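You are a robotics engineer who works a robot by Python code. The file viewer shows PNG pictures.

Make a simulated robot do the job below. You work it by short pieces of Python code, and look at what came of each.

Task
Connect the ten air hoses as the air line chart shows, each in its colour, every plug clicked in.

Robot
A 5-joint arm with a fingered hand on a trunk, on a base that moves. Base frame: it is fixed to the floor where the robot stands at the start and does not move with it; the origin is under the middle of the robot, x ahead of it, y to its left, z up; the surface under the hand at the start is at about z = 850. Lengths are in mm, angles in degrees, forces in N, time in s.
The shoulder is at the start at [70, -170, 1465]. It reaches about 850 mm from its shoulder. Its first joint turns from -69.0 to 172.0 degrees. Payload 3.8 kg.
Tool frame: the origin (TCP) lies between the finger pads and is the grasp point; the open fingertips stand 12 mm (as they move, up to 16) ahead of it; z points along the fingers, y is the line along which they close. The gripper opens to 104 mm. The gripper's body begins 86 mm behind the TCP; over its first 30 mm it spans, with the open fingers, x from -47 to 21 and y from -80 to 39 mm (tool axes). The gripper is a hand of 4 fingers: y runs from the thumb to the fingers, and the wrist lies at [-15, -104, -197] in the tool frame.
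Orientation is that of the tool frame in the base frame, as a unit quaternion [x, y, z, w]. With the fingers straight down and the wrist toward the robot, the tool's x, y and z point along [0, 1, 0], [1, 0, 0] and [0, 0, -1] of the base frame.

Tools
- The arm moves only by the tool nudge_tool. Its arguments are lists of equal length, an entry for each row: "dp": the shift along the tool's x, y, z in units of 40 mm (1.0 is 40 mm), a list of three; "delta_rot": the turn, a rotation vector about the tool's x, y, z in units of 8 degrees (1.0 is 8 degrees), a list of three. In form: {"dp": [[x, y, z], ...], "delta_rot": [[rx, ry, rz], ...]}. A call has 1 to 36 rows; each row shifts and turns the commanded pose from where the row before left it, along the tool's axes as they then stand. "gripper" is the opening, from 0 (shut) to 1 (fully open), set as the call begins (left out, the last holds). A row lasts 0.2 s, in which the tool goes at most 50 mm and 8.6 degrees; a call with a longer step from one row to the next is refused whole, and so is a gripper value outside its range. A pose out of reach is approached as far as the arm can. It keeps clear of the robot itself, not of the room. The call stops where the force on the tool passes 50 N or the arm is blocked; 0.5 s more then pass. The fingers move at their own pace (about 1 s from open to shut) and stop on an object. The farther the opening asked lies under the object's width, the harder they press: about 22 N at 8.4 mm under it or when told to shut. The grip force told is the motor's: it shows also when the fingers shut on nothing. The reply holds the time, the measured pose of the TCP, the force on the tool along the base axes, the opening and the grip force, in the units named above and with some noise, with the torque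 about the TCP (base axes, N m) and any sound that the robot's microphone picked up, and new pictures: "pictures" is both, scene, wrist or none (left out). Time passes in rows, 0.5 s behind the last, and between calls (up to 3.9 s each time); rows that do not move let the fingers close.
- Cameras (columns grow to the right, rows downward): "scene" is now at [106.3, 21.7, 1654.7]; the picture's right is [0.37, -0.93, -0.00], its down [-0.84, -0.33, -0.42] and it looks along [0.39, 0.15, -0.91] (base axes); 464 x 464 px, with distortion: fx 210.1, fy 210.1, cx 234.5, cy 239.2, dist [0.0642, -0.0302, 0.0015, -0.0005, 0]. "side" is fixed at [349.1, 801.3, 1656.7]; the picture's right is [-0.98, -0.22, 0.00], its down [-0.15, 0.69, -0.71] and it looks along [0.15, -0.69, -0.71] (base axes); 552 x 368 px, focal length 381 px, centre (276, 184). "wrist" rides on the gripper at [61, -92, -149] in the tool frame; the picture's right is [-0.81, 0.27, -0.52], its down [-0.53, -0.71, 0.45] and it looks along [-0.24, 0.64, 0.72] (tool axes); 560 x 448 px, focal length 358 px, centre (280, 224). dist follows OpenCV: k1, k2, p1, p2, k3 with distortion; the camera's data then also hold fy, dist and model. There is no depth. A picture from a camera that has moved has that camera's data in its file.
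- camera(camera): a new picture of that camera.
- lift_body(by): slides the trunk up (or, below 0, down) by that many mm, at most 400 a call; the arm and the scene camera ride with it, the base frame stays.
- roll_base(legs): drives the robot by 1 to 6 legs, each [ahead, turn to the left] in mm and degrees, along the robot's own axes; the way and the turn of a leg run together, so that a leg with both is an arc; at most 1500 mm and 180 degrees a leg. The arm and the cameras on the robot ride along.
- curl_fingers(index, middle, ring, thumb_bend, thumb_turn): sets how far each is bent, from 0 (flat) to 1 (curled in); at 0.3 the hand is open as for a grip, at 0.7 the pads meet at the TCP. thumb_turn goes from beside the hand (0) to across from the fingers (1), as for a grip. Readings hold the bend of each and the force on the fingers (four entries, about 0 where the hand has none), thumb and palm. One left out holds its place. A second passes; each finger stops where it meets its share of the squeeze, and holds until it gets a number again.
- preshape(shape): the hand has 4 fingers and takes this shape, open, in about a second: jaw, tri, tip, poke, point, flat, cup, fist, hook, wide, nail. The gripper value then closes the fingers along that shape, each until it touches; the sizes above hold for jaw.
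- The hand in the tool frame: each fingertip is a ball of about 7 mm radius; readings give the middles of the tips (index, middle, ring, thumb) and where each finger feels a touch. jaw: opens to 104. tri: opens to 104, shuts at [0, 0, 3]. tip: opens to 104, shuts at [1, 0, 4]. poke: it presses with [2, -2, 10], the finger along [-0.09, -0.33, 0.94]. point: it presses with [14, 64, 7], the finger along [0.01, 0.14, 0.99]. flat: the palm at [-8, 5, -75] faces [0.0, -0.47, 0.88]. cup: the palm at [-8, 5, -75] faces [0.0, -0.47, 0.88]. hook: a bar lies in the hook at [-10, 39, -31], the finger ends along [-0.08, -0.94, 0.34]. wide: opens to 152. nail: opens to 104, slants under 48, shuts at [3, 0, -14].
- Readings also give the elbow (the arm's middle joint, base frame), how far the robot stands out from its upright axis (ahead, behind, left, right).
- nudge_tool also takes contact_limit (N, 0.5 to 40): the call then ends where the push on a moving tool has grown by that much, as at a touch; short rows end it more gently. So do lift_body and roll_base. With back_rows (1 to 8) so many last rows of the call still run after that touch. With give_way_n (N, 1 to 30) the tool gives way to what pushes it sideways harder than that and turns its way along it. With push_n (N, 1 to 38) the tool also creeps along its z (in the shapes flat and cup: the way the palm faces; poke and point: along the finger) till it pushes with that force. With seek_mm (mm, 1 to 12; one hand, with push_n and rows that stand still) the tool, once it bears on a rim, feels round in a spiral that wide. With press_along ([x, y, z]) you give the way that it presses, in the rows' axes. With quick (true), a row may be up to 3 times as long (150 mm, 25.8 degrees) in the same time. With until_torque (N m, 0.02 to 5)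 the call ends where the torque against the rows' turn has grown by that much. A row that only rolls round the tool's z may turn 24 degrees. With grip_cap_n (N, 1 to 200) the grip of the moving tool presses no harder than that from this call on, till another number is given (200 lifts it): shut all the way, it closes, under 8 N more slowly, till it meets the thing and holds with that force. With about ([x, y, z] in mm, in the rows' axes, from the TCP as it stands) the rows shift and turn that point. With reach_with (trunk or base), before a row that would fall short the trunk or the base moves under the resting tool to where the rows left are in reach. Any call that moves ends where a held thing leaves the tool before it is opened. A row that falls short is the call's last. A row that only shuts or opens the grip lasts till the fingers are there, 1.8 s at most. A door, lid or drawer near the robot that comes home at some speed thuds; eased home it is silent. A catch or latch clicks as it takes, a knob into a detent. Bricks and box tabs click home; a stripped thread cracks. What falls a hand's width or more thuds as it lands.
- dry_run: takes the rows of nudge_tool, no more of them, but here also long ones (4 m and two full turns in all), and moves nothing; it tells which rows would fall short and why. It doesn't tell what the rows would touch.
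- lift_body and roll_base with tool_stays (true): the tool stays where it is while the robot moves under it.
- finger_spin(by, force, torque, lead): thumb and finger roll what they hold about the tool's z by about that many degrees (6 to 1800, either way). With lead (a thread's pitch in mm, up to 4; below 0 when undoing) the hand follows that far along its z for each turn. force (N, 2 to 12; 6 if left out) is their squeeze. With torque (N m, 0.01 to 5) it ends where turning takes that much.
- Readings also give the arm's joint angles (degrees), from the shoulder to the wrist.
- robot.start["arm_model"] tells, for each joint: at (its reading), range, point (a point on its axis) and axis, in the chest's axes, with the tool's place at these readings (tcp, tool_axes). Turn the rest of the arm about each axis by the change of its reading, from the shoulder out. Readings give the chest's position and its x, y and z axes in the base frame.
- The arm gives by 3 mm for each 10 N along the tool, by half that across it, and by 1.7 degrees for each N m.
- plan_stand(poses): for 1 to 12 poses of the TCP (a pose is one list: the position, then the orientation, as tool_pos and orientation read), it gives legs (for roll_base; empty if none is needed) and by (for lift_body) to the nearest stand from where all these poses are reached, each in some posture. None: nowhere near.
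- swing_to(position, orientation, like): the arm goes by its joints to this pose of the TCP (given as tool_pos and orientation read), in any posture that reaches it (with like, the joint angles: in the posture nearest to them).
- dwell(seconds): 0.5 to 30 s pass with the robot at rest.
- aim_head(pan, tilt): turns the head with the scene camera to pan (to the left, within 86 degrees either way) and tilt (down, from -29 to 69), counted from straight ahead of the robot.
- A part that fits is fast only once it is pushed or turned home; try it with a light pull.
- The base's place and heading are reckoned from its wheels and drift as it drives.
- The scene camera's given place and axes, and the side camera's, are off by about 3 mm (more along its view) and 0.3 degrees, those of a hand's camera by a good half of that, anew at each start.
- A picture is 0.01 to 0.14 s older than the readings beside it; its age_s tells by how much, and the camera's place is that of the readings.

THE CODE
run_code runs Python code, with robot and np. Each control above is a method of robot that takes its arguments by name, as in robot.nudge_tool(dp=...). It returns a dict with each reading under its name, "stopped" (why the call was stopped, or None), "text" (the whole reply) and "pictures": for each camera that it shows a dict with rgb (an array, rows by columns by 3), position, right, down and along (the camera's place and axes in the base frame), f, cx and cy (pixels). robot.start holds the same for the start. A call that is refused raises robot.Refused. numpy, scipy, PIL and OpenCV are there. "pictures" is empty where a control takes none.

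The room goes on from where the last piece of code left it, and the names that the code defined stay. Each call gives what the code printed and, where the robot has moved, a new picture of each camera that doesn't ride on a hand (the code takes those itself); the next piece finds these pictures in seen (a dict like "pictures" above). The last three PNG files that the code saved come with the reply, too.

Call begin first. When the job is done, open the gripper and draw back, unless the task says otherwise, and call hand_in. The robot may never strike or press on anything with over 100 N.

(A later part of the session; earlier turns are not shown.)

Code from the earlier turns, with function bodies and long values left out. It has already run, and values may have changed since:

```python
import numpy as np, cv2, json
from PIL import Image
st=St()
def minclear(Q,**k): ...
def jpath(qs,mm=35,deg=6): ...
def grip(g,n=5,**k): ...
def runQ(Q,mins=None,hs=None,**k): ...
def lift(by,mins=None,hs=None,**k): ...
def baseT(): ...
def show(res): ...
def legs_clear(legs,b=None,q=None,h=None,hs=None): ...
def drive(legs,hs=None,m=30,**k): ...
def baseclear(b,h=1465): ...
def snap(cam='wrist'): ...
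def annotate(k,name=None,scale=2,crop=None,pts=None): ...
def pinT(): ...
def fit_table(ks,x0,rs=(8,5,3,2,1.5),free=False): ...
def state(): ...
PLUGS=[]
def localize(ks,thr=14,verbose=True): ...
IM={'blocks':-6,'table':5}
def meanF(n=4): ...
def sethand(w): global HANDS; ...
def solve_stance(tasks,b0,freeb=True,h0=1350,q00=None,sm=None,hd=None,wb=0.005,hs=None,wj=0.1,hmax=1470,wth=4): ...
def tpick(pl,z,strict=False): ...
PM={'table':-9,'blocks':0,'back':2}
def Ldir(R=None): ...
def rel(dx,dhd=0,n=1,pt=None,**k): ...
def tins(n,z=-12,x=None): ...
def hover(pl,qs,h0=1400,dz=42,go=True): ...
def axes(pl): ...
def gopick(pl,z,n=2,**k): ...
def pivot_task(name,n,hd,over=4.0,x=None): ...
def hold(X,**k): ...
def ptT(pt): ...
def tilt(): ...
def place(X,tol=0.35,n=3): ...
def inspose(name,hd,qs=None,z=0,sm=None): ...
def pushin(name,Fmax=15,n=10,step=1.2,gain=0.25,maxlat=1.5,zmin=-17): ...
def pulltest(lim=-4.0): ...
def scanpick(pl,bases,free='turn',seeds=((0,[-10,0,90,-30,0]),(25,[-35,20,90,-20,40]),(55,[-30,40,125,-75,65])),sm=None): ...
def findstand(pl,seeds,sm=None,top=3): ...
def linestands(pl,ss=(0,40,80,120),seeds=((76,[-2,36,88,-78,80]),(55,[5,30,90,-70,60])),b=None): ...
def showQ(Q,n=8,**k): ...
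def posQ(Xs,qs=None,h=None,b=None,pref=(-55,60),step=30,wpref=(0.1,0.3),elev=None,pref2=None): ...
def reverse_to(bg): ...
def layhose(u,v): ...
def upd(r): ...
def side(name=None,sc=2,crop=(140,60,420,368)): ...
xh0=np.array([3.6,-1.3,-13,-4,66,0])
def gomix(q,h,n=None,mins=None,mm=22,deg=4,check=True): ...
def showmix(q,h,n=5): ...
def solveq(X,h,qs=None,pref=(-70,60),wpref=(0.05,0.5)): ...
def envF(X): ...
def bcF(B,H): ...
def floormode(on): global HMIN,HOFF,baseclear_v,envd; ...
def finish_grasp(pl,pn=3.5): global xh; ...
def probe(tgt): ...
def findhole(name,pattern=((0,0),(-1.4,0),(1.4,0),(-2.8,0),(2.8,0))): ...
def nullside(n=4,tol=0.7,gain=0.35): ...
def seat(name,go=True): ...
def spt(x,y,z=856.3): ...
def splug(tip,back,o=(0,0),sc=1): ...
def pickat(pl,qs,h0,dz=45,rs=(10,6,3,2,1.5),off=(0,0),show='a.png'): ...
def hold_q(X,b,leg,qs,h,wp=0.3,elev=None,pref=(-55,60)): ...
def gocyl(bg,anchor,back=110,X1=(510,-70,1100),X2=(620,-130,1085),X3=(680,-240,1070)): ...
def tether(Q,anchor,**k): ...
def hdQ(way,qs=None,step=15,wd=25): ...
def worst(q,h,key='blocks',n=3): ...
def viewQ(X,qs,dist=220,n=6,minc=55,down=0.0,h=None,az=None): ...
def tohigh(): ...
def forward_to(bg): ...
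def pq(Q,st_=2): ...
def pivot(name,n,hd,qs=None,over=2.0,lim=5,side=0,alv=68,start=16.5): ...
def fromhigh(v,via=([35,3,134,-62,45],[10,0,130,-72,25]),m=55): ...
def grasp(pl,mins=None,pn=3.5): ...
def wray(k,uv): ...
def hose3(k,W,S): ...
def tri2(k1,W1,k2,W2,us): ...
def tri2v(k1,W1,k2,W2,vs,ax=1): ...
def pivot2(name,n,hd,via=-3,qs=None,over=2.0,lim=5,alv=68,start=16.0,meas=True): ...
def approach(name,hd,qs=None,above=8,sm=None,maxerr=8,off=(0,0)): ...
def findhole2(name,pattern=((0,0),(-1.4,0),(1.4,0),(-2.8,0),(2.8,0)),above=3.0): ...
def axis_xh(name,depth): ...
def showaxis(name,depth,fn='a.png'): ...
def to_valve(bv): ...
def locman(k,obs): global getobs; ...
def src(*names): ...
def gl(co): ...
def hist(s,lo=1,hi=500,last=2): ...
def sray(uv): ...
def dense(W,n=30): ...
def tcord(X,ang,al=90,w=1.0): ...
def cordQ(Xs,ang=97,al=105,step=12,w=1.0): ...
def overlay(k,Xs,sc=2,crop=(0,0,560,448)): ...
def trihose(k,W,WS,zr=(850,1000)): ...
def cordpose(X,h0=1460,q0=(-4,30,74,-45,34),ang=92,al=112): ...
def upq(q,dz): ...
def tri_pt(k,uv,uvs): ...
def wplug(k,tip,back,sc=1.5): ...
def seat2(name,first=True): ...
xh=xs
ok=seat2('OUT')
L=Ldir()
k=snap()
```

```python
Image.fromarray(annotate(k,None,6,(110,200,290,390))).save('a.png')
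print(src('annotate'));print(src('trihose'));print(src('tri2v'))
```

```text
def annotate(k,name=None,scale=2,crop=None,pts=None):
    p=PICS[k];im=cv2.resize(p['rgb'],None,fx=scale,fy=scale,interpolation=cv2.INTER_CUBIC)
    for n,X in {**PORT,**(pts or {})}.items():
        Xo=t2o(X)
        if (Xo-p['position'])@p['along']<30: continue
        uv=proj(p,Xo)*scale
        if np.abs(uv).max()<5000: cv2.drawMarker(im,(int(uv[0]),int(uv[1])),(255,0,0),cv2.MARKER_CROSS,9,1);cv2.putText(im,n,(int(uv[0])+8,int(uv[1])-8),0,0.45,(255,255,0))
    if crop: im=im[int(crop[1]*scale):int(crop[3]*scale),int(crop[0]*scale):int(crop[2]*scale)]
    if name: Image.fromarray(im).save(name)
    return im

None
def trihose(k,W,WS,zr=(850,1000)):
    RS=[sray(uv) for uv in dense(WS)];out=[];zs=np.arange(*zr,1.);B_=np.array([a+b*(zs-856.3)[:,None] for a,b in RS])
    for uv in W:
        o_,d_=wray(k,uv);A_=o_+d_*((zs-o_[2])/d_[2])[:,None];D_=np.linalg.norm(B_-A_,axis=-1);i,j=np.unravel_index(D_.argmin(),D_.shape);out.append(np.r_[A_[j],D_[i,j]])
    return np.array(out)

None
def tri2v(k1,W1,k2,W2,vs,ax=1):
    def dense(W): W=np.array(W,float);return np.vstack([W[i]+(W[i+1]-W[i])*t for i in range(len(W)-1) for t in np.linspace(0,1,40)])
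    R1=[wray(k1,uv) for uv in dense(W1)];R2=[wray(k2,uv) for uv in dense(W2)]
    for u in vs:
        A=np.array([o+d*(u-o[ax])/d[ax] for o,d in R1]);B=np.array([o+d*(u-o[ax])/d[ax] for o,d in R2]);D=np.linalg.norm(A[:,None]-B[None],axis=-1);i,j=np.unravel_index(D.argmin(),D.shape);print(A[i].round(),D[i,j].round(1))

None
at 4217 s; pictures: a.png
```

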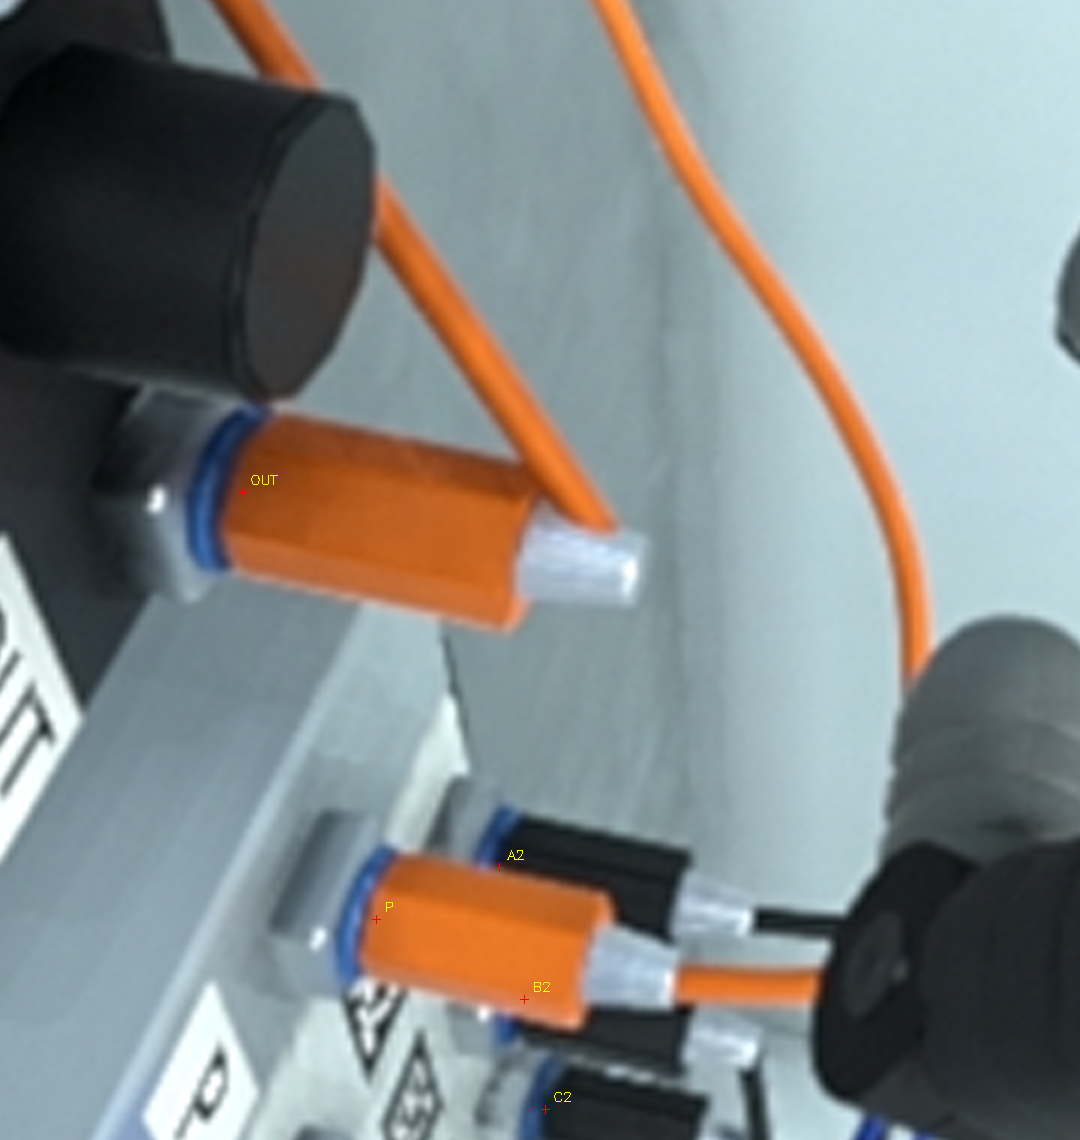

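```python
print(src('hist'))
for n_ in ['scanpick','findstand','pickpose','tpick','hover','gopick','grasp','pickat','fit_table','posQ','hold_q','travel','direct','tohigh','fromhigh','viewQ','drive','legs_clear','showmix','gomix','solve_stance','show','tins','pivot_task','side','splug','wplug','spt']:
    try: print(src(n_) or '')
    except Exception as e: print(n_,e)
```

```text
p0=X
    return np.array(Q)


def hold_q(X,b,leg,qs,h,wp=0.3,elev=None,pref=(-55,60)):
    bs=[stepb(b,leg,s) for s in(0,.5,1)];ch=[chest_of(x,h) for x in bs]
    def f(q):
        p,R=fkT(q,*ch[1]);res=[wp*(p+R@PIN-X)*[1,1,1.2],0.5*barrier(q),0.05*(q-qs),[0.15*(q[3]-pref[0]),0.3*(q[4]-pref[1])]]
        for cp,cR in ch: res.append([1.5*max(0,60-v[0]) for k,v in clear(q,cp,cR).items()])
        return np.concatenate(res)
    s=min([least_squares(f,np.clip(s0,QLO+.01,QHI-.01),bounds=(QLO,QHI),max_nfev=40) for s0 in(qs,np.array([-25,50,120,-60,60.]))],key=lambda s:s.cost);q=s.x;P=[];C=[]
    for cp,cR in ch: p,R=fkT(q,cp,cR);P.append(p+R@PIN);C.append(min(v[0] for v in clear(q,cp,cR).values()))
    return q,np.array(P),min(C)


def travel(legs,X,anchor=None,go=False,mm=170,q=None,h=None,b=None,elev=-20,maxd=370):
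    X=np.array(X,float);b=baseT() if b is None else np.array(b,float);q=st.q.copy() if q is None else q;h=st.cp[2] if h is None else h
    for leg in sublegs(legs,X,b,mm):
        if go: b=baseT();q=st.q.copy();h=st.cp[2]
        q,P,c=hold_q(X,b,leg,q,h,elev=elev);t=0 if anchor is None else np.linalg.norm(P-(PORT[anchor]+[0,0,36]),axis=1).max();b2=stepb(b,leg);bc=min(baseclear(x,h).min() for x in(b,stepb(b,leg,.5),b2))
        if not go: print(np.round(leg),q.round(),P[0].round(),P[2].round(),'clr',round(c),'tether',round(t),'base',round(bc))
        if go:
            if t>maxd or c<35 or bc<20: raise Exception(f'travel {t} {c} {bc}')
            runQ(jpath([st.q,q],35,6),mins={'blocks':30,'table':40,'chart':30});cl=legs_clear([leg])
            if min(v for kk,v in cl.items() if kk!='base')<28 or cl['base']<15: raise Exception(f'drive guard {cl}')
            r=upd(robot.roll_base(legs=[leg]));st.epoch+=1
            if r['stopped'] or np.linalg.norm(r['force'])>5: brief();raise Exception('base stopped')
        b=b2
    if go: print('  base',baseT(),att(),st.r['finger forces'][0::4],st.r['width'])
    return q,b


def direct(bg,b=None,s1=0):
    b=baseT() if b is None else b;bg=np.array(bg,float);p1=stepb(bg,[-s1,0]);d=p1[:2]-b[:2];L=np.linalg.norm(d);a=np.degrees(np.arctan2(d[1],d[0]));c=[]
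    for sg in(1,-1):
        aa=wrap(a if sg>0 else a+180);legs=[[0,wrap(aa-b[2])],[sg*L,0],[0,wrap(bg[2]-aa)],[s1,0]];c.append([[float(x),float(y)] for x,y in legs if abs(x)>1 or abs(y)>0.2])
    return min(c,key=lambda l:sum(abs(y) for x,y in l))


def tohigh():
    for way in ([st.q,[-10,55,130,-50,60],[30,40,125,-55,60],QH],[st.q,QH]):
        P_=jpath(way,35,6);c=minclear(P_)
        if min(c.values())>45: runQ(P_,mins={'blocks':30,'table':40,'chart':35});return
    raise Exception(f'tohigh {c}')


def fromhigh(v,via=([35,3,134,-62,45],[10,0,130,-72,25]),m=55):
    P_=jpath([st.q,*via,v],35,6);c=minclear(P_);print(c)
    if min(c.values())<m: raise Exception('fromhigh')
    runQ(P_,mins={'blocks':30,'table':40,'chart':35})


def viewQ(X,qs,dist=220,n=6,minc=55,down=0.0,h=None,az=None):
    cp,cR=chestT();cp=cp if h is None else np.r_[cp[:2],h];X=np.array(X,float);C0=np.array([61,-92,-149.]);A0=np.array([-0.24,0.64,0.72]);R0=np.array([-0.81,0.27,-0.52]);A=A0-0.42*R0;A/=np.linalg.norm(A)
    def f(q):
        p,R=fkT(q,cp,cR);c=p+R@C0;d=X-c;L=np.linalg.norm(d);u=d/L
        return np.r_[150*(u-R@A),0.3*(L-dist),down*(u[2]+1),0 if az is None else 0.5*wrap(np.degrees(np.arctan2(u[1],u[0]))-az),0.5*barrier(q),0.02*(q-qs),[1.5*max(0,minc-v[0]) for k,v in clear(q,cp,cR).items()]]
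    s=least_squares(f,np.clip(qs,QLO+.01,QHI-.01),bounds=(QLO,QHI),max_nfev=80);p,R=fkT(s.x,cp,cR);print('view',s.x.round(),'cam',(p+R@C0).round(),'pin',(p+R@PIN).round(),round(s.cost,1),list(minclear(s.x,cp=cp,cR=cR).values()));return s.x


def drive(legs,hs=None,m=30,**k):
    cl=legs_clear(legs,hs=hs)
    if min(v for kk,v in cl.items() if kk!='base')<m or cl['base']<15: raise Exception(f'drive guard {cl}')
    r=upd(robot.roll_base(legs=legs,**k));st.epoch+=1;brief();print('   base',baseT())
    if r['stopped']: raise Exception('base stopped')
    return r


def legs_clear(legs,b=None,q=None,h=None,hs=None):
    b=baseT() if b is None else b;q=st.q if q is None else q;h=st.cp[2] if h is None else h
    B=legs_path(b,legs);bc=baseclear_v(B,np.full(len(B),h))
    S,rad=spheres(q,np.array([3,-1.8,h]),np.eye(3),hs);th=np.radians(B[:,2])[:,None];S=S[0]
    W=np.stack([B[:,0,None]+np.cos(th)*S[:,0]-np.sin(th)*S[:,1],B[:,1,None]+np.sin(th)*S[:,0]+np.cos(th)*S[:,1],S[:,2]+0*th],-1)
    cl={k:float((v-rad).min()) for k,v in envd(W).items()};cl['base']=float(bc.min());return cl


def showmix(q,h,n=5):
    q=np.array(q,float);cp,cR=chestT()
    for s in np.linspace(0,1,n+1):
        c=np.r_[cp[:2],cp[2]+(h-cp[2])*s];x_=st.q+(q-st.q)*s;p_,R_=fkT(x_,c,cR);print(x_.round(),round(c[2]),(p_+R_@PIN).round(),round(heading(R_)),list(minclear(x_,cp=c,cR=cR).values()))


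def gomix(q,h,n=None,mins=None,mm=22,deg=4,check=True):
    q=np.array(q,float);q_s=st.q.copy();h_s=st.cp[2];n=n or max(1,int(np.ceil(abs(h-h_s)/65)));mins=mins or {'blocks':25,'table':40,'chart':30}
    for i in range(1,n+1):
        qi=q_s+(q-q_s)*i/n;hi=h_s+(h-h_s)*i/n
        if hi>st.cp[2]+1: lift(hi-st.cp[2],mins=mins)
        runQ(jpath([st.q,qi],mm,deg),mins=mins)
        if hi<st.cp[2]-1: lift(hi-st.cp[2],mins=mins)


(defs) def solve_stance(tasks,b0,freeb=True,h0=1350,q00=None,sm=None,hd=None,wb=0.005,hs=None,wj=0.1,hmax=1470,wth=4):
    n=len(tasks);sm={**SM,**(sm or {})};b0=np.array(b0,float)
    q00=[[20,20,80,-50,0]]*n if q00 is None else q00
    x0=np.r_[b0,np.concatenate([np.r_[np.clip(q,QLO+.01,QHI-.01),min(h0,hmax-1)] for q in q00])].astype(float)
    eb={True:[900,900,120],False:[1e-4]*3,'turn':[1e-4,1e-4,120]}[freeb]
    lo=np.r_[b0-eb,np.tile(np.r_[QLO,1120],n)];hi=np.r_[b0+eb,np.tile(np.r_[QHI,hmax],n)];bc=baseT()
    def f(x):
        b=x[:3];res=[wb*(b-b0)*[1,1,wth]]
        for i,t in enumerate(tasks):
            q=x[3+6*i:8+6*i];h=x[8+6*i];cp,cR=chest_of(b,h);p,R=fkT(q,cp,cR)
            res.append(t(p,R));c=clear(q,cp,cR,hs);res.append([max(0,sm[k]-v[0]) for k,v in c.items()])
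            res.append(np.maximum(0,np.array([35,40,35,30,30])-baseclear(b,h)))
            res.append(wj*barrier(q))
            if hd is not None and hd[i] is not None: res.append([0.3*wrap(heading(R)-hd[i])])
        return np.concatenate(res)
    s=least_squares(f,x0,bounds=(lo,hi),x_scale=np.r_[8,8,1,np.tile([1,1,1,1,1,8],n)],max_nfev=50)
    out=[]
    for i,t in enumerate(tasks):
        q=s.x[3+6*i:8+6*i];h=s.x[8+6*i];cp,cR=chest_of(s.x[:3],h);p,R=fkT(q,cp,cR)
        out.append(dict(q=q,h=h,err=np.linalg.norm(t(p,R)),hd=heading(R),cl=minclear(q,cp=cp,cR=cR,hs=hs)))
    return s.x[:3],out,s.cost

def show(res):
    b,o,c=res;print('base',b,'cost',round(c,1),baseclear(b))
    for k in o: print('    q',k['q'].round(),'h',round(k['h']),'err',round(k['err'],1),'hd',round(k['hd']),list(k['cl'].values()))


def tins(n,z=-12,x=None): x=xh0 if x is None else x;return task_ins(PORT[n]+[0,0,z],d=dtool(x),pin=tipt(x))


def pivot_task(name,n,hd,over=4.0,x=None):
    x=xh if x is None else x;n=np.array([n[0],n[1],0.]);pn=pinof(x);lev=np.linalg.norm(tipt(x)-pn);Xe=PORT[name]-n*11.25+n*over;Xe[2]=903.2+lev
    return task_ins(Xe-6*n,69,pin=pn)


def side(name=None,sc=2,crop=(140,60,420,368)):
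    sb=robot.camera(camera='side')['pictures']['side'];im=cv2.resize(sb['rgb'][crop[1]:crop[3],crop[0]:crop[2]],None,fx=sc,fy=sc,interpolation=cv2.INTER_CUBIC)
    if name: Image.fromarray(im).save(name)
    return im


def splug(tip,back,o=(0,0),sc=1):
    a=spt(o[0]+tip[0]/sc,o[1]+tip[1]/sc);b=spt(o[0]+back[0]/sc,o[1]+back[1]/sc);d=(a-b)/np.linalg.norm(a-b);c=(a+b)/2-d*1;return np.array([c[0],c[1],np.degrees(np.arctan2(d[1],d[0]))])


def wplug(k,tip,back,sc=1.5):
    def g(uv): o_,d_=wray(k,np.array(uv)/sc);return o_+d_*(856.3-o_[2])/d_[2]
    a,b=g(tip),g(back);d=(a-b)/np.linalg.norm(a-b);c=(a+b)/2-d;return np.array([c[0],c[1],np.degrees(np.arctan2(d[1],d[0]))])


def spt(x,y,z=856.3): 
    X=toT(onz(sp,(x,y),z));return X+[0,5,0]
at 4217 s; pictures: none, as the robot has not moved
```

```python
for n_ in ['hist','scanpick','findstand','pickpose','tpick','hover','gopick','grasp','pickat','fit_table','posQ']:
    try: src(n_)
    except Exception as e: print(n_,e)
```

```text
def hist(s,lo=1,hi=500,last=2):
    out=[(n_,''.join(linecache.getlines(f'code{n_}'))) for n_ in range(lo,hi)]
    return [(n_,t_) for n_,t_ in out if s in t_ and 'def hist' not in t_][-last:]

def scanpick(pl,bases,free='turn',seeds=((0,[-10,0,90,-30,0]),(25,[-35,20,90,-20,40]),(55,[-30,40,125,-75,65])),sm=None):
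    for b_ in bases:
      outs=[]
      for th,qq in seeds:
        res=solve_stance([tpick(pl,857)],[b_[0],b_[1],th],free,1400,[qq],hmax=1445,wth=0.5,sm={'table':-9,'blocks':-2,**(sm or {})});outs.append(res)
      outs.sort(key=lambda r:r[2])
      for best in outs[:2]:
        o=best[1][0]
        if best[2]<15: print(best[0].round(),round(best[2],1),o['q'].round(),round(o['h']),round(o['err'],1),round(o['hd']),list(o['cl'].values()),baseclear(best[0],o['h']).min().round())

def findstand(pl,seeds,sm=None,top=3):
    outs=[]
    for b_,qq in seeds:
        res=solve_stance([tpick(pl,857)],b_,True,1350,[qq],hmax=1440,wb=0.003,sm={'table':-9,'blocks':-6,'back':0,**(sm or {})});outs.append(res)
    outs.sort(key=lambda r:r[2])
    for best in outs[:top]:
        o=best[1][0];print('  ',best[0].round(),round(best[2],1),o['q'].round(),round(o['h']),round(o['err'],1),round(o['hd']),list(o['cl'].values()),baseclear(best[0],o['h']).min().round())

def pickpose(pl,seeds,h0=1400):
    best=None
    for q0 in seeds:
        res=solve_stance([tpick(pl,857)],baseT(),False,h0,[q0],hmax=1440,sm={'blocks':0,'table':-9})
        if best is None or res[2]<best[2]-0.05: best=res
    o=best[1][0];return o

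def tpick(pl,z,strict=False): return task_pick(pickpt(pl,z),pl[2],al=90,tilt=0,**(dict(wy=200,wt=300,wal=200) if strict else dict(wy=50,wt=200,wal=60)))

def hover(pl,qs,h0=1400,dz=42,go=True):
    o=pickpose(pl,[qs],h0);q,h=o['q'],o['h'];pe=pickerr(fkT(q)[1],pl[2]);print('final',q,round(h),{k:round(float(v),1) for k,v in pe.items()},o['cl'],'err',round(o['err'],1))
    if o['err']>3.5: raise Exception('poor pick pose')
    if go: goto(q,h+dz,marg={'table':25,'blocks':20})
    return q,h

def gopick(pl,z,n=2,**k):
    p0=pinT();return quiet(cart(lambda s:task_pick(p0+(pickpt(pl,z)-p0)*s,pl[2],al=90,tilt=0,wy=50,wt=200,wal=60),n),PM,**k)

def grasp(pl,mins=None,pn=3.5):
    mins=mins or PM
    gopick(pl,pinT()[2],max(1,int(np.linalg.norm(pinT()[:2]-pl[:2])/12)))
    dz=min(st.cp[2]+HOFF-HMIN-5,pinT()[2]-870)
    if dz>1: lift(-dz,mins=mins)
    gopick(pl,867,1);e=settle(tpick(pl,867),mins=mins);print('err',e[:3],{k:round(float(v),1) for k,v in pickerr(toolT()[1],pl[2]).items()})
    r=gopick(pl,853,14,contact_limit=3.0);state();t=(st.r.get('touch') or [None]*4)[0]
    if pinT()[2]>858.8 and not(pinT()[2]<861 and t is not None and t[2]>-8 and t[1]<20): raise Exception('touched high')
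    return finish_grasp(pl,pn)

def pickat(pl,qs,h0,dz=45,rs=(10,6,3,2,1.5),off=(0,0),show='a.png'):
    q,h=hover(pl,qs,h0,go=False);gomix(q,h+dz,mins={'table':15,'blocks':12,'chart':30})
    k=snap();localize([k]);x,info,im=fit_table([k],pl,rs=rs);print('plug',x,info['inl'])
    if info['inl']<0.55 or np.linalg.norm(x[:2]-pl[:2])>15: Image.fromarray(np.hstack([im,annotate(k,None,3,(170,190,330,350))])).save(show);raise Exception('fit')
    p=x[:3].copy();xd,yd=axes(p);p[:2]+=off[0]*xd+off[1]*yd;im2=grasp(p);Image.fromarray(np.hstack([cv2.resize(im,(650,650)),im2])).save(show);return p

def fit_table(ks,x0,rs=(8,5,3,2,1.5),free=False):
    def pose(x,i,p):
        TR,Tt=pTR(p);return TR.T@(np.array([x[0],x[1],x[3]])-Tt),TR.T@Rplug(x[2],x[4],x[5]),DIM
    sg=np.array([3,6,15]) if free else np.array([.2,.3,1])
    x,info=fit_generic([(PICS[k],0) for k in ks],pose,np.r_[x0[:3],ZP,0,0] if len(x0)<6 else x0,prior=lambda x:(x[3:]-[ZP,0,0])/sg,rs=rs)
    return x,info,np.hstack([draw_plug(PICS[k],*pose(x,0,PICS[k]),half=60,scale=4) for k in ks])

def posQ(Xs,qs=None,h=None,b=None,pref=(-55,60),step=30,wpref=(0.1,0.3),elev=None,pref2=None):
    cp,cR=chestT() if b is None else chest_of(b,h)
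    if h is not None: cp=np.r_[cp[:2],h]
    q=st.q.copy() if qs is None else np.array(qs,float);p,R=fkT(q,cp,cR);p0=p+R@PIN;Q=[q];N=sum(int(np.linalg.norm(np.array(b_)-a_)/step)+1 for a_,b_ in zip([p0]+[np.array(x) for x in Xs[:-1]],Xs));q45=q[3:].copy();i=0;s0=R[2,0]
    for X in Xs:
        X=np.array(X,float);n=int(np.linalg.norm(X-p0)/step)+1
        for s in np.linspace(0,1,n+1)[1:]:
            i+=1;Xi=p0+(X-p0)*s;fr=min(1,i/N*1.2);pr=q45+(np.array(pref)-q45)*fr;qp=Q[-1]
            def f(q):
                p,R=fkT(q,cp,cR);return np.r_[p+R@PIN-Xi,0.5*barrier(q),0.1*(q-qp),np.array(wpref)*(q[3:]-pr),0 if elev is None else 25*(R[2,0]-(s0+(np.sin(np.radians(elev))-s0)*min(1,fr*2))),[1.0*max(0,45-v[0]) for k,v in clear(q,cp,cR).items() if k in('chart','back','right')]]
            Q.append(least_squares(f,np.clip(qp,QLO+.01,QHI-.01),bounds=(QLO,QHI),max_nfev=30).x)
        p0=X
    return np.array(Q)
at 4217 s; pictures: none, as the robot has not moved
```

```python
import linecache
N=max(n_ for n_ in range(1,600) if linecache.getlines(f'code{n_}'));print(N)
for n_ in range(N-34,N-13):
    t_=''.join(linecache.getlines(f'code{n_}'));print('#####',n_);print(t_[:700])
```

```text
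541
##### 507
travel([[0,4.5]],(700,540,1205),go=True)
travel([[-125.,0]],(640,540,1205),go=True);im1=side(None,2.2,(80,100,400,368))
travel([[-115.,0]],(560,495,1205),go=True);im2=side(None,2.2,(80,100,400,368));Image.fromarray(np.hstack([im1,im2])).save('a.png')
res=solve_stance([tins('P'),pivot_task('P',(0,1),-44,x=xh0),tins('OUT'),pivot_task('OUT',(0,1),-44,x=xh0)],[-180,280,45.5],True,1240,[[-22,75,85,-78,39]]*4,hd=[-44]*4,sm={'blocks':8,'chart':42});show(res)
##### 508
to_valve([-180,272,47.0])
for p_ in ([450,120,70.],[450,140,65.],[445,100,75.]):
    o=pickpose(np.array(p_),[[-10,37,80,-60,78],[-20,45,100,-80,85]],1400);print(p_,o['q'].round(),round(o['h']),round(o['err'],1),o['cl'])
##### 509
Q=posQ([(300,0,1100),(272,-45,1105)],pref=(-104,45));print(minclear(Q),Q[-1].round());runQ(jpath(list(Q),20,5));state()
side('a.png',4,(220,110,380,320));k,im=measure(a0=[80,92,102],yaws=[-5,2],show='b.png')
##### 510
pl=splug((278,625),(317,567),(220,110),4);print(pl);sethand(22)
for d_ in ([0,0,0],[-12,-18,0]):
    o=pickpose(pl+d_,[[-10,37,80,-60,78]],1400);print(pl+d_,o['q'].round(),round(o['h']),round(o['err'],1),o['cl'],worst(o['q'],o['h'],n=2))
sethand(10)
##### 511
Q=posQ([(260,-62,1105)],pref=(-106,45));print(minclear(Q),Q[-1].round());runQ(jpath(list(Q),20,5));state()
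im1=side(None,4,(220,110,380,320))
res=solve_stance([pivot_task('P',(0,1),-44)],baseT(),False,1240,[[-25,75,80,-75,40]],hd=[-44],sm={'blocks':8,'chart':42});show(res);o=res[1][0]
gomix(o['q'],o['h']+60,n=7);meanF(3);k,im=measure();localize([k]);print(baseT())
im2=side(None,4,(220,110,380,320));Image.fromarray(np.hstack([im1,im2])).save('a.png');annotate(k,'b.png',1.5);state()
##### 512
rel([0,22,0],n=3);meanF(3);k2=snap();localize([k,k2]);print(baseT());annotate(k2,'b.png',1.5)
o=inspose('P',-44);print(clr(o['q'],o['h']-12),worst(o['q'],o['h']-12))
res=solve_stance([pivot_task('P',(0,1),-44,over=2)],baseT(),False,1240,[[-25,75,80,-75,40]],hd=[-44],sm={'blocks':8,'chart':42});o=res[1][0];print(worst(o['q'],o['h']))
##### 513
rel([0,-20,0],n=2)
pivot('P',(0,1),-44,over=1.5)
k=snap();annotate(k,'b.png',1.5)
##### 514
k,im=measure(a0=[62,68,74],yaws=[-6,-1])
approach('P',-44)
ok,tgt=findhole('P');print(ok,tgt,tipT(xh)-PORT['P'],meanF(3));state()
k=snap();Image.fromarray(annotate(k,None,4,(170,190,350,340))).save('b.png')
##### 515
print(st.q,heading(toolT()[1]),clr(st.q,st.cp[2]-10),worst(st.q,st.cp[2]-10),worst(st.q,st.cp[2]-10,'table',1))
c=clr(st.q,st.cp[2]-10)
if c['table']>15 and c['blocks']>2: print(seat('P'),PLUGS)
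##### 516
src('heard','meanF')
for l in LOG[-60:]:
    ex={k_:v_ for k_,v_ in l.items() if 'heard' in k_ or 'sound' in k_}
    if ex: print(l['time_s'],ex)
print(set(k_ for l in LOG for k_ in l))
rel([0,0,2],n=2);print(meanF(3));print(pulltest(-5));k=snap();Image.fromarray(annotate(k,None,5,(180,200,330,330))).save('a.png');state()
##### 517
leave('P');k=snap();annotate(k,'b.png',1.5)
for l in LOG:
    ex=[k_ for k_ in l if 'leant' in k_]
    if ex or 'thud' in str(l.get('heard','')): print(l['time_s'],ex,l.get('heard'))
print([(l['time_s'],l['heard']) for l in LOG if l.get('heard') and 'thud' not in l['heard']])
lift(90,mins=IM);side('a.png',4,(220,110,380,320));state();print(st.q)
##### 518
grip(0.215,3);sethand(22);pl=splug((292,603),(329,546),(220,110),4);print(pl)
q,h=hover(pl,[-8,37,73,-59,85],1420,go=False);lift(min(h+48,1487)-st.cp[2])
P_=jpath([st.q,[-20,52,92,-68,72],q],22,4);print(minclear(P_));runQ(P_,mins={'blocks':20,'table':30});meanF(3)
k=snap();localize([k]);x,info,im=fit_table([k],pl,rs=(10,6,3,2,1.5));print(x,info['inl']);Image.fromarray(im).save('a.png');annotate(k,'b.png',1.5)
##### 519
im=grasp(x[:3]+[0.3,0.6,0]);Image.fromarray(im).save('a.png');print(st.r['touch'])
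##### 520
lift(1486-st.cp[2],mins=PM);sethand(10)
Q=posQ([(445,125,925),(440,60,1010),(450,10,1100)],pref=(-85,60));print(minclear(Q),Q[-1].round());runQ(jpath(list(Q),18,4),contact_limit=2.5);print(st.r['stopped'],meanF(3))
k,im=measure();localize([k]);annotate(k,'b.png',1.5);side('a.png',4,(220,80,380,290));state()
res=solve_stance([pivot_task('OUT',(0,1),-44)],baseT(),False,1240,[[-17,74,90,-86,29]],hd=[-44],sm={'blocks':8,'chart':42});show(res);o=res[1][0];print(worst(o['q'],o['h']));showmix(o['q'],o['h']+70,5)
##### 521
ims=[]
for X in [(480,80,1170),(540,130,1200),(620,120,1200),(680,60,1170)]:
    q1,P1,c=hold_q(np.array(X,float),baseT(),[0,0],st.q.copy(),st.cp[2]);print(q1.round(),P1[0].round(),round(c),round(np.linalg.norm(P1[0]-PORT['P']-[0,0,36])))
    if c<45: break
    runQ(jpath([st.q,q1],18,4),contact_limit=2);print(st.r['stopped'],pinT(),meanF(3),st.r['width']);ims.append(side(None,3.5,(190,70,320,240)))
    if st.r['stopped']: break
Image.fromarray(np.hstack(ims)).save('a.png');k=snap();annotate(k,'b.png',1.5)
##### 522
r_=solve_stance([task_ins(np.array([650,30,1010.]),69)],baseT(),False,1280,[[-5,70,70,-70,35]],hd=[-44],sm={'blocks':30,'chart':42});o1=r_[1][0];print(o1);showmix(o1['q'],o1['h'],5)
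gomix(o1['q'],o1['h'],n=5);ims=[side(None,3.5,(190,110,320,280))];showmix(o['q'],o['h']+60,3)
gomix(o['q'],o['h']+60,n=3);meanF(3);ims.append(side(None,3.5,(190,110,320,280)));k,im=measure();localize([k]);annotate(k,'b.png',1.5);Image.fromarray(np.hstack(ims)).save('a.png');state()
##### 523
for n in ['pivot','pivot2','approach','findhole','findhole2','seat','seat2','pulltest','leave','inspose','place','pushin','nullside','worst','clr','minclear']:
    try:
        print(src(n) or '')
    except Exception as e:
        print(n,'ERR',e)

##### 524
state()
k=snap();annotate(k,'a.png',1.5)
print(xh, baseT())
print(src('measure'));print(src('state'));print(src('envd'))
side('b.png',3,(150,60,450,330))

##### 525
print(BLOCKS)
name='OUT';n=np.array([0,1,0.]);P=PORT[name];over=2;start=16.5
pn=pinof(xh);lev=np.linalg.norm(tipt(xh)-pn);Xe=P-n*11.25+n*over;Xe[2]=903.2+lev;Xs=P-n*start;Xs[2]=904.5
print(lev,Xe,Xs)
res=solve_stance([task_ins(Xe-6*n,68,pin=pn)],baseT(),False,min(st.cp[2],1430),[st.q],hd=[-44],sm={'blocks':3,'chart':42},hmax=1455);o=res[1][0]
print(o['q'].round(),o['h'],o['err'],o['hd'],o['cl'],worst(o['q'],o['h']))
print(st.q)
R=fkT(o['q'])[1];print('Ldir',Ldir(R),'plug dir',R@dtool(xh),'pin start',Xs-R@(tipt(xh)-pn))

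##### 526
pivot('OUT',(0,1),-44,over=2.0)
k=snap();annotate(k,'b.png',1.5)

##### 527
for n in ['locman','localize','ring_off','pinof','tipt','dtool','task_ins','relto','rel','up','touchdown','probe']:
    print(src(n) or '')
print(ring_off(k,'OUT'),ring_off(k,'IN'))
at 4217 s; pictures: none, as the robot has not moved
```

```python
hh=hist('385,470',hi=541,last=6)
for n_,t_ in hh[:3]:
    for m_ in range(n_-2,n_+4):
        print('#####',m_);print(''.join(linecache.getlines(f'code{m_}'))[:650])
side('a.png',5,(250,270,380,368))
```

```text
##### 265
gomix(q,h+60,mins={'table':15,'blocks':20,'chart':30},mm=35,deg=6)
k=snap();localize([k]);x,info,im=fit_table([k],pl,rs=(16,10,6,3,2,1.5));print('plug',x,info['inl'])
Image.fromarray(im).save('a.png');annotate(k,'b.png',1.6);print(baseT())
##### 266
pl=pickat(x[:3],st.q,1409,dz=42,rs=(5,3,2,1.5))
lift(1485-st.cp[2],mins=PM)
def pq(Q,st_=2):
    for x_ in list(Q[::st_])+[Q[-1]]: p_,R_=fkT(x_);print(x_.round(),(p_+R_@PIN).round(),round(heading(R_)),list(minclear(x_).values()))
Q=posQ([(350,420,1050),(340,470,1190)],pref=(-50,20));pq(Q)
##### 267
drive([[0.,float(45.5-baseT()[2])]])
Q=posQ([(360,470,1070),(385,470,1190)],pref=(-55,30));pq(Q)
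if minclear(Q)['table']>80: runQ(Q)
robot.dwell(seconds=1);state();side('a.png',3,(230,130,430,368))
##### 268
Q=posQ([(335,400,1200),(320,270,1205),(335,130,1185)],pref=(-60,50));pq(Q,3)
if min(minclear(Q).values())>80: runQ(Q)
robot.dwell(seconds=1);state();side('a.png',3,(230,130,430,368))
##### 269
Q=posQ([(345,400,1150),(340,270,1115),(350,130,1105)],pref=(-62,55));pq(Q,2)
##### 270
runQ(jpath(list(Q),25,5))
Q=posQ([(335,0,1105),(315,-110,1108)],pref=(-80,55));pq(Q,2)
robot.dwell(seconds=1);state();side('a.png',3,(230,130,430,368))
at 4217 s; pictures: a.png
```

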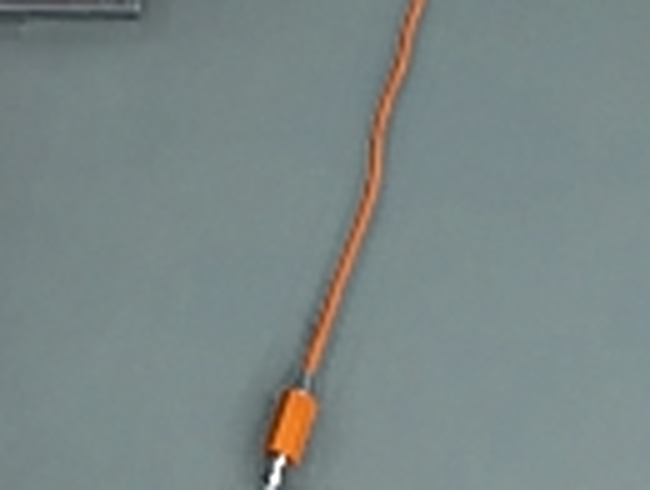

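```python
pl=splug((268,497),(308,378),(250,270),5);print(pl)
sethand(22)
findstand(pl,[([-205,208,66],[-10,37,80,-60,78]),([-150,300,60],[-10,37,80,-60,78]),([-186,276,55],[-20,45,100,-80,85])])
b=baseT();print(b)
scanpick(pl,[b[:2]],seeds=((60,[-10,37,80,-60,78]),(50,[-20,45,100,-80,85]),(70,[-30,40,125,-75,65])))
sethand(10)
print(xh0)
res=solve_stance([tins('IN'),pivot_task('IN',(0,1),-44,x=xh0),tins('MAIN'),pivot_task('MAIN',(0,1),-44,x=xh0)],[-178,454,46],True,1240,[[-22,75,85,-78,39]]*4,hd=[-44]*4,sm={'blocks':8,'chart':42});show(res)
sethand(27)
```

```text
[443.8  416.82  68.83]
   [-206.  209.   67.] 0.0 [  8.  37.  83. -89.  84.] 1314 0.0 -21 [-1, 405, 355, 875, 134] 165.0
   [-152.  302.   61.] 0.0 [ -7.  37. 100. -90.  88.] 1330 0.0 -21 [-1, 392, 355, 866, 134] 74.0
   [-191.  283.   60.] 0.0 [  3.  37.  93. -90.  81.] 1309 0.0 -21 [-1, 407, 355, 878, 134] 117.0
[-186.08  275.38   46.87]
[-186.  275.   67.] 0.0 [ -4.  37.  81. -77.  91.] 1390 0.0 -21 [-1, 432, 355, 889, 134] 117.0
[-186.  275.   65.] 0.0 [ -3.  37.  84. -80.  89.] 1373 0.0 -21 [-1, 424, 355, 884, 134] 117.0
[  3.6  -1.3 -13.   -4.   66.    0. ]
base [-164.17  462.77   46.37] cost 19.4 [ 35.04 862.77 352.43 801.92 385.  ]
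    q [-33.  76.  79. -71.  50.] h 1260 err 1.3 hd -45 [51, 349, 236, 837, 7]
    q [-24.  72.  75. -75.  38.] h 1258 err 3.7 hd -51 [54, 342, 234, 828, 4]
    q [-23.  75.  91. -85.  40.] h 1217 err 1.3 hd -44 [51, 380, 237, 849, 7]
    q [-24.  75.  89. -82.  36.] h 1229 err 0.0 hd -44 [54, 381, 237, 848, 12]
at 4217 s; pictures: none, as the robot has not moved
```

```python
lift(60,mins=IM);grip(0.215,3);sethand(22)
lift(1440-st.cp[2],mins=IM)
print(legs_clear([[0,19.]]))
drive([[0.,float(66-baseT()[2])]])
q,h=hover(pl,[-3,37,83,-79,90],1380,go=False)
P_=jpath([st.q,q],22,4);print(minclear(P_),h)
showmix(q,h+60,5)
```

```text
{'table': 341.21233253443575, 'chart': 314.17178321139556, 'back': 209.59028329372654, 'right': 691.8896237424486, 'blocks': 246.93780366166408, 'base': 116.58622330317115}
t 4223.5 stop None | T [ 599.69  306.7  1196.57] q [ -4.1  70.3  92.3 -90.9  25.7] h 1440.5 F [-0.3, 0.0, 0.0] w 23.0 ff 0.1 
   base [-187.89  277.9    65.87]
final [ -3.18  37.05  82.31 -77.99  89.54] 1381 {'al': 90.0, 'tilt': 0.0, 'yaw': 0.2} {'table': -1, 'chart': 429, 'back': 355, 'right': 887, 'blocks': 134} err 0.0
{'table': 57, 'chart': 400, 'back': 214, 'right': 841, 'blocks': 151} 1381.2788262545575
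[ -4.  70.  92. -91.  26.] 1440 [ 595.  317. 1202.] -24 [341, 406, 214, 841, 303]
[ -4.  64.  90. -88.  38.] 1440 [ 577.  329. 1136.] -24 [276, 400, 229, 845, 249]
[ -4.  57.  88. -86.  51.] 1441 [ 553.  345. 1074.] -23 [213, 402, 250, 852, 210]
[ -4.  50.  86. -83.  64.] 1441 [ 522.  365. 1017.] -23 [156, 410, 278, 860, 186]
[ -3.  44.  84. -81.  77.] 1441 [485. 387. 964.] -22 [104, 422, 313, 870, 165]
[ -3.  37.  82. -78.  90.] 1441 [444. 411. 917.] -21 [58, 437, 355, 881, 152]
at 4223 s; pictures: scene, side
```

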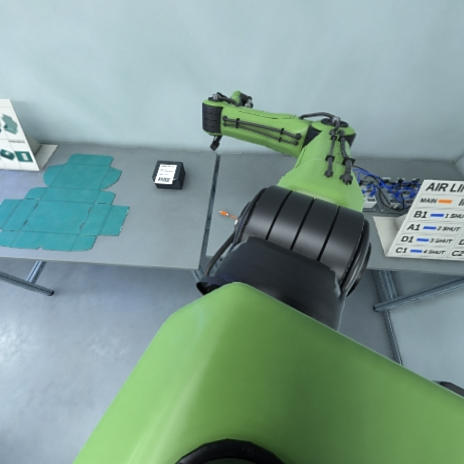

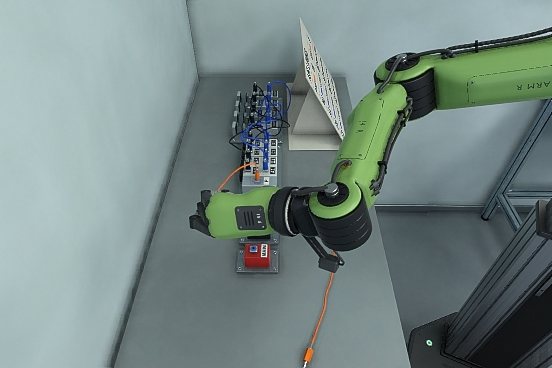

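```python
runQ(P_,mins={'blocks':20,'table':30});lift(h+50-st.cp[2],mins={'blocks':20,'table':30});meanF(3)
k=snap();localize([k]);x,info,im=fit_table([k],pl,rs=(16,10,6,3,2,1.5));print(x,info['inl']);Image.fromarray(im).save('a.png');annotate(k,'b.png',1.5);print(baseT())
```

```text
localize: too few 0
[443.38 410.81  68.82 856.32   0.01  -0.67] 0.88
[-187.88  278.     65.87]
at 4229 s; pictures: scene, side, a.png, b.png
```

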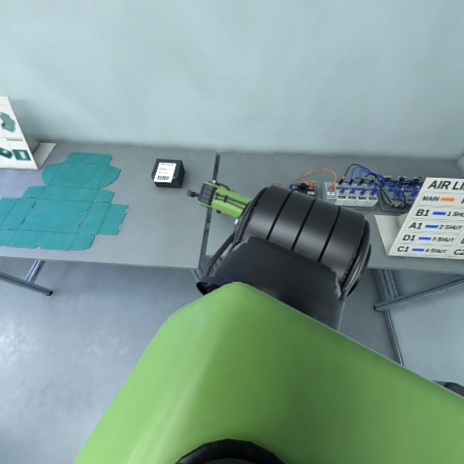

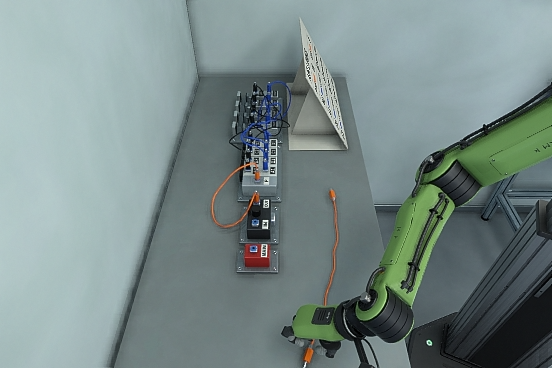

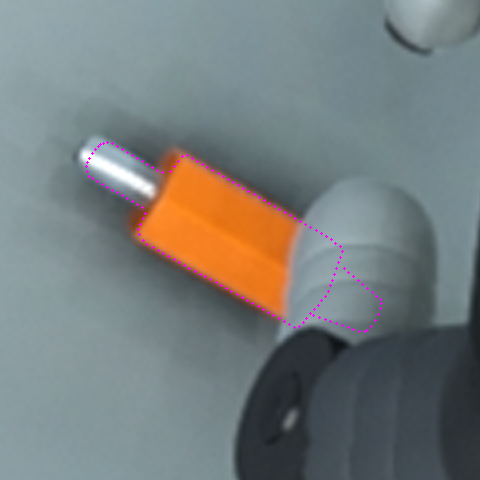

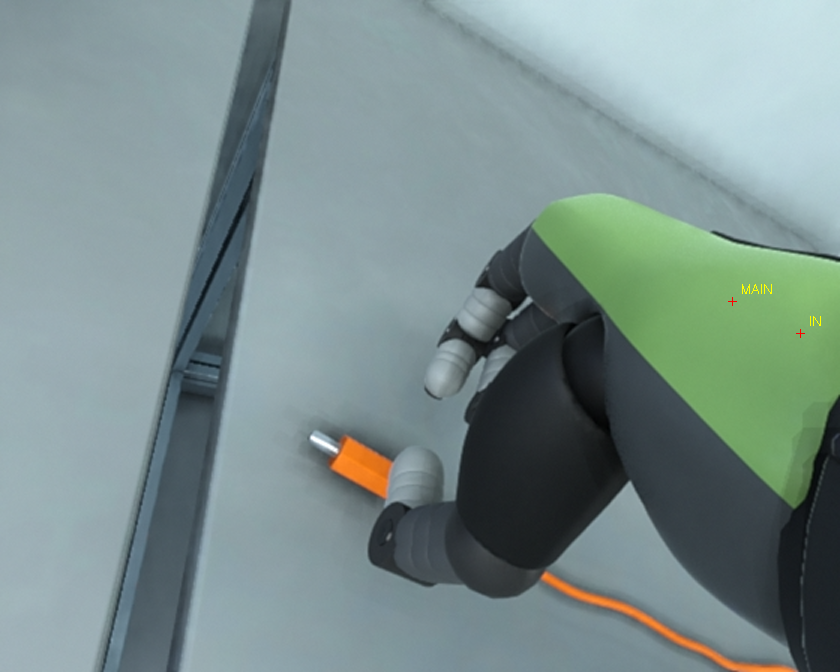

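```python
xd,yd=axes(x[:3]);pp=x[:3].copy();pp[:2]-=14*xd[:2]
gopick(pp,pinT()[2]-8,3);meanF(3);k2=snap();x2,info,im=fit_table([k2],x[:3],rs=(5,3,2,1.5));print(x2,info['inl']);Image.fromarray(im).save('a.png')
```

```text
[443.41 412.92  69.28 856.26   0.01  -0.57] 0.86
at 4231 s; pictures: scene, side, a.png
```

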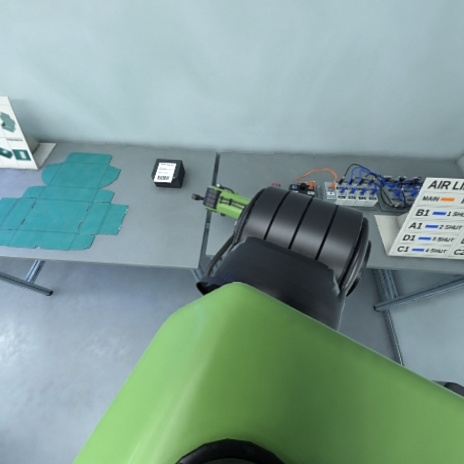

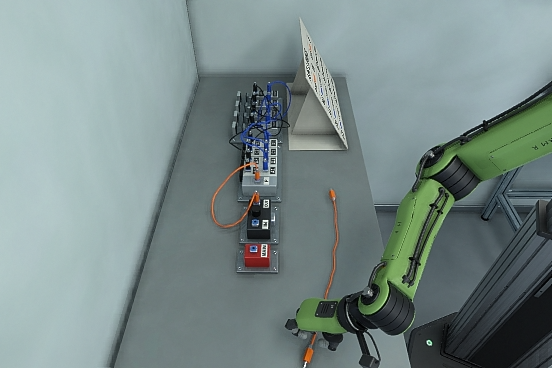

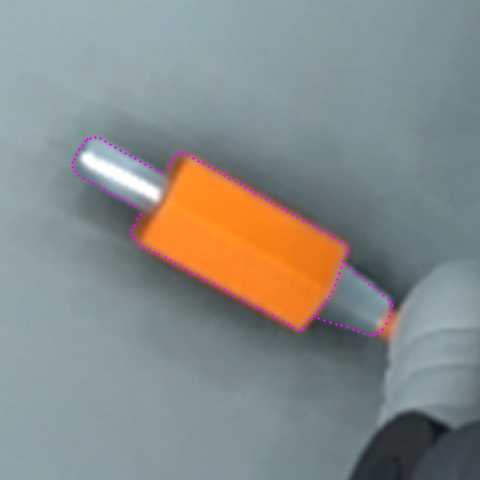

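```python
im=grasp(x2[:3]);Image.fromarray(im).save('a.png');print(st.r['touch']);print(xh)
```

```text
err [-0.1  -0.08 -0.08] {'al': 89.3, 'tilt': 0.4, 'yaw': 0.8}
  pin [442.53 411.15 856.28] F [-0.3, 0.4, 2.5] None w 22.5 ff 0.1 [1.8, 0.0, 0.1, 0.1, 0.0, 0.0] tips [[2.7, 17.8, -13.6], [2.2, -19.1, -14.5]] touch [[7.1, 15.4, -7.3], None, None, None] h 1402.0
  pin [442.92 411.91 855.82] F [-0.9, -0.5, 3.4] [0.04, -0.7, 3.63] w 10.6 ff 5.3 [6.3, 0.0, 0.0, 0.0, 5.2, 0.0] tips [[2.4, 10.9, -14.3], [3.1, -14.0, -14.9]] touch [[4.1, 7.9, -13.5], None, None, [3.2, -7.6, -12.6]] h 1402.0
  pin [442.4  410.97 869.56] F [-1.0, 0.3, 0.0] [0.22, 0.1, -0.04] w 8.4 ff 10.4 [8.8, 0.0, 0.0, 0.0, 8.6, 0.1] tips [[3.2, 9.8, -13.5], [2.0, -13.9, -15.4]] touch [[2.9, 6.3, -14.6], None, None, [1.7, -8.4, -14.1]] h 1417.2
[  4.23  -1.15 -11.1   -3.77  93.8   51.38] 0.95
[[3.3, 5.8, -14.1], None, None, [3.5, -7.9, -13.5]]
[  4.23  -1.15 -11.1   -3.77  93.8   51.38]
at 4244 s; pictures: scene, side, a.png
```

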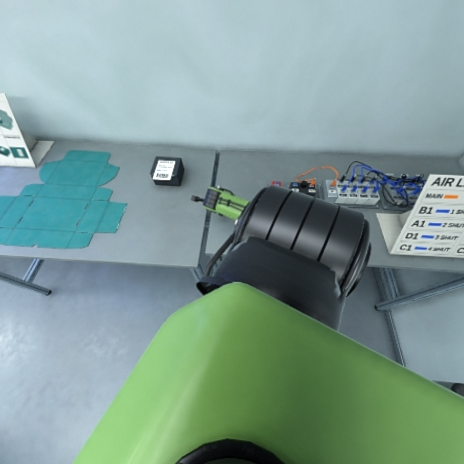

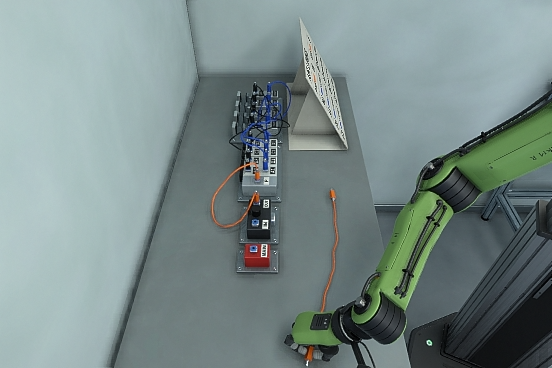

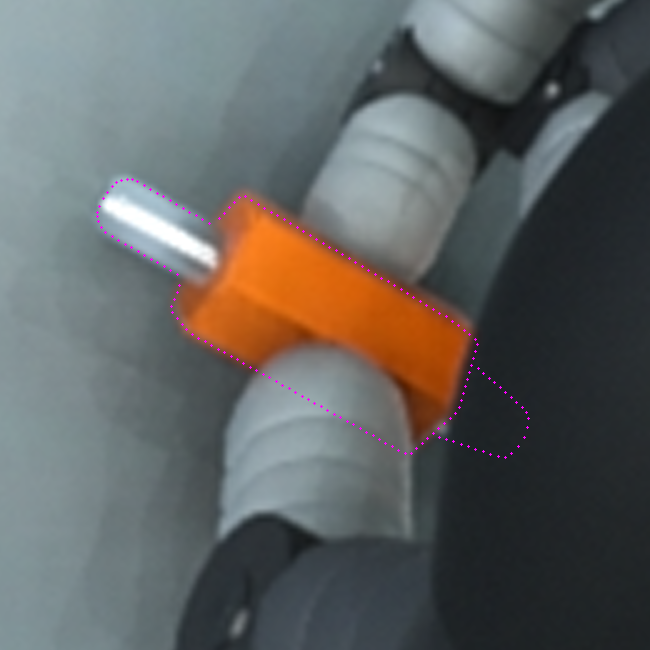

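```python
lift(1486-st.cp[2],mins=PM);sethand(22)
for u_,v_ in [(400,200),(455,260),(400,280),(455,340)]:
  for a_ in (45,60,75,90):
    best=None
    for th,qq in ((45,[-10,37,80,-60,78]),(35,[-20,45,100,-80,85]),(45,[-35,20,90,-20,40])):
        res=solve_stance([tpick(np.array([u_,v_,a_],float),857)],[-172,455,th],'turn',1400,[qq],hmax=1445,wth=0.5,sm={'table':-9,'blocks':-2})
        if best is None or res[2]<best[2]: best=res
    o=best[1][0];print(u_,v_,a_,best[0].round(),round(best[2],1),o['q'].round(),round(o['h']),round(o['err'],1),o['cl']['blocks'],baseclear(best[0],o['h']).min().round())
sethand(10)
```

```text
400 200 45 [-172.  455.   31.] 0.0 [-11.  38.  84. -67.  85.] 1409 0.0 57 44.0
400 200 60 [-172.  455.   28.] 0.0 [ -9.  35.  78. -52.  69.] 1435 0.0 50 44.0
400 200 75 [-172.  455.   49.] 0.0 [-40.  51.  75. -29. 100.] 1445 0.0 46 44.0
400 200 90 [-172.  455.   47.] 0.0 [-41.  53.  74. -17.  89.] 1435 0.0 45 44.0
455 260 45 [-172.  455.   34.] 0.0 [ -1.  37.  83. -75.  82.] 1370 0.0 11 44.0
455 260 60 [-172.  455.   30.] 0.0 [  0.  33.  79. -62.  65.] 1392 0.0 10 44.0
455 260 75 [-172.  455.   19.] 0.0 [ 12.  21.  64. -45.  35.] 1433 0.0 12 44.0
455 260 90 [-172.  455.   -8.] 0.1 [ 31.  -5.  79. -73.  -7.] 1247 0.1 11 44.0
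400 280 45 [-172.  455.   36.] 0.0 [-12.  38.  97. -82.  90.] 1363 0.0 58 44.0
400 280 60 [-172.  455.   35.] 0.0 [-15.  38.  94. -67.  79.] 1388 0.0 54 44.0
400 280 75 [-172.  455.   30.] 0.0 [-10.  31.  82. -49.  57.] 1435 0.0 56 44.0
400 280 90 [-172.  455.   50.] 0.0 [-36.  48.  80. -28.  85.] 1445 0.0 60 44.0
455 340 45 [-172.  455.   45.] 0.0 [ -6.  37.  81. -77.  93.] 1398 0.0 67 44.0
455 340 60 [-172.  455.   45.] 0.0 [ -9.  37.  78. -62.  83.] 1422 0.0 62 44.0
455 340 75 [-172.  455.   31.] 0.0 [  2.  28.  83. -60.  52.] 1386 0.0 62 44.0
455 340 90 [-172.  455.   10.] 0.0 [ 19.   6.  67. -49.  10.] 1399 0.0 66 44.0
at 4245 s; pictures: scene, side
```

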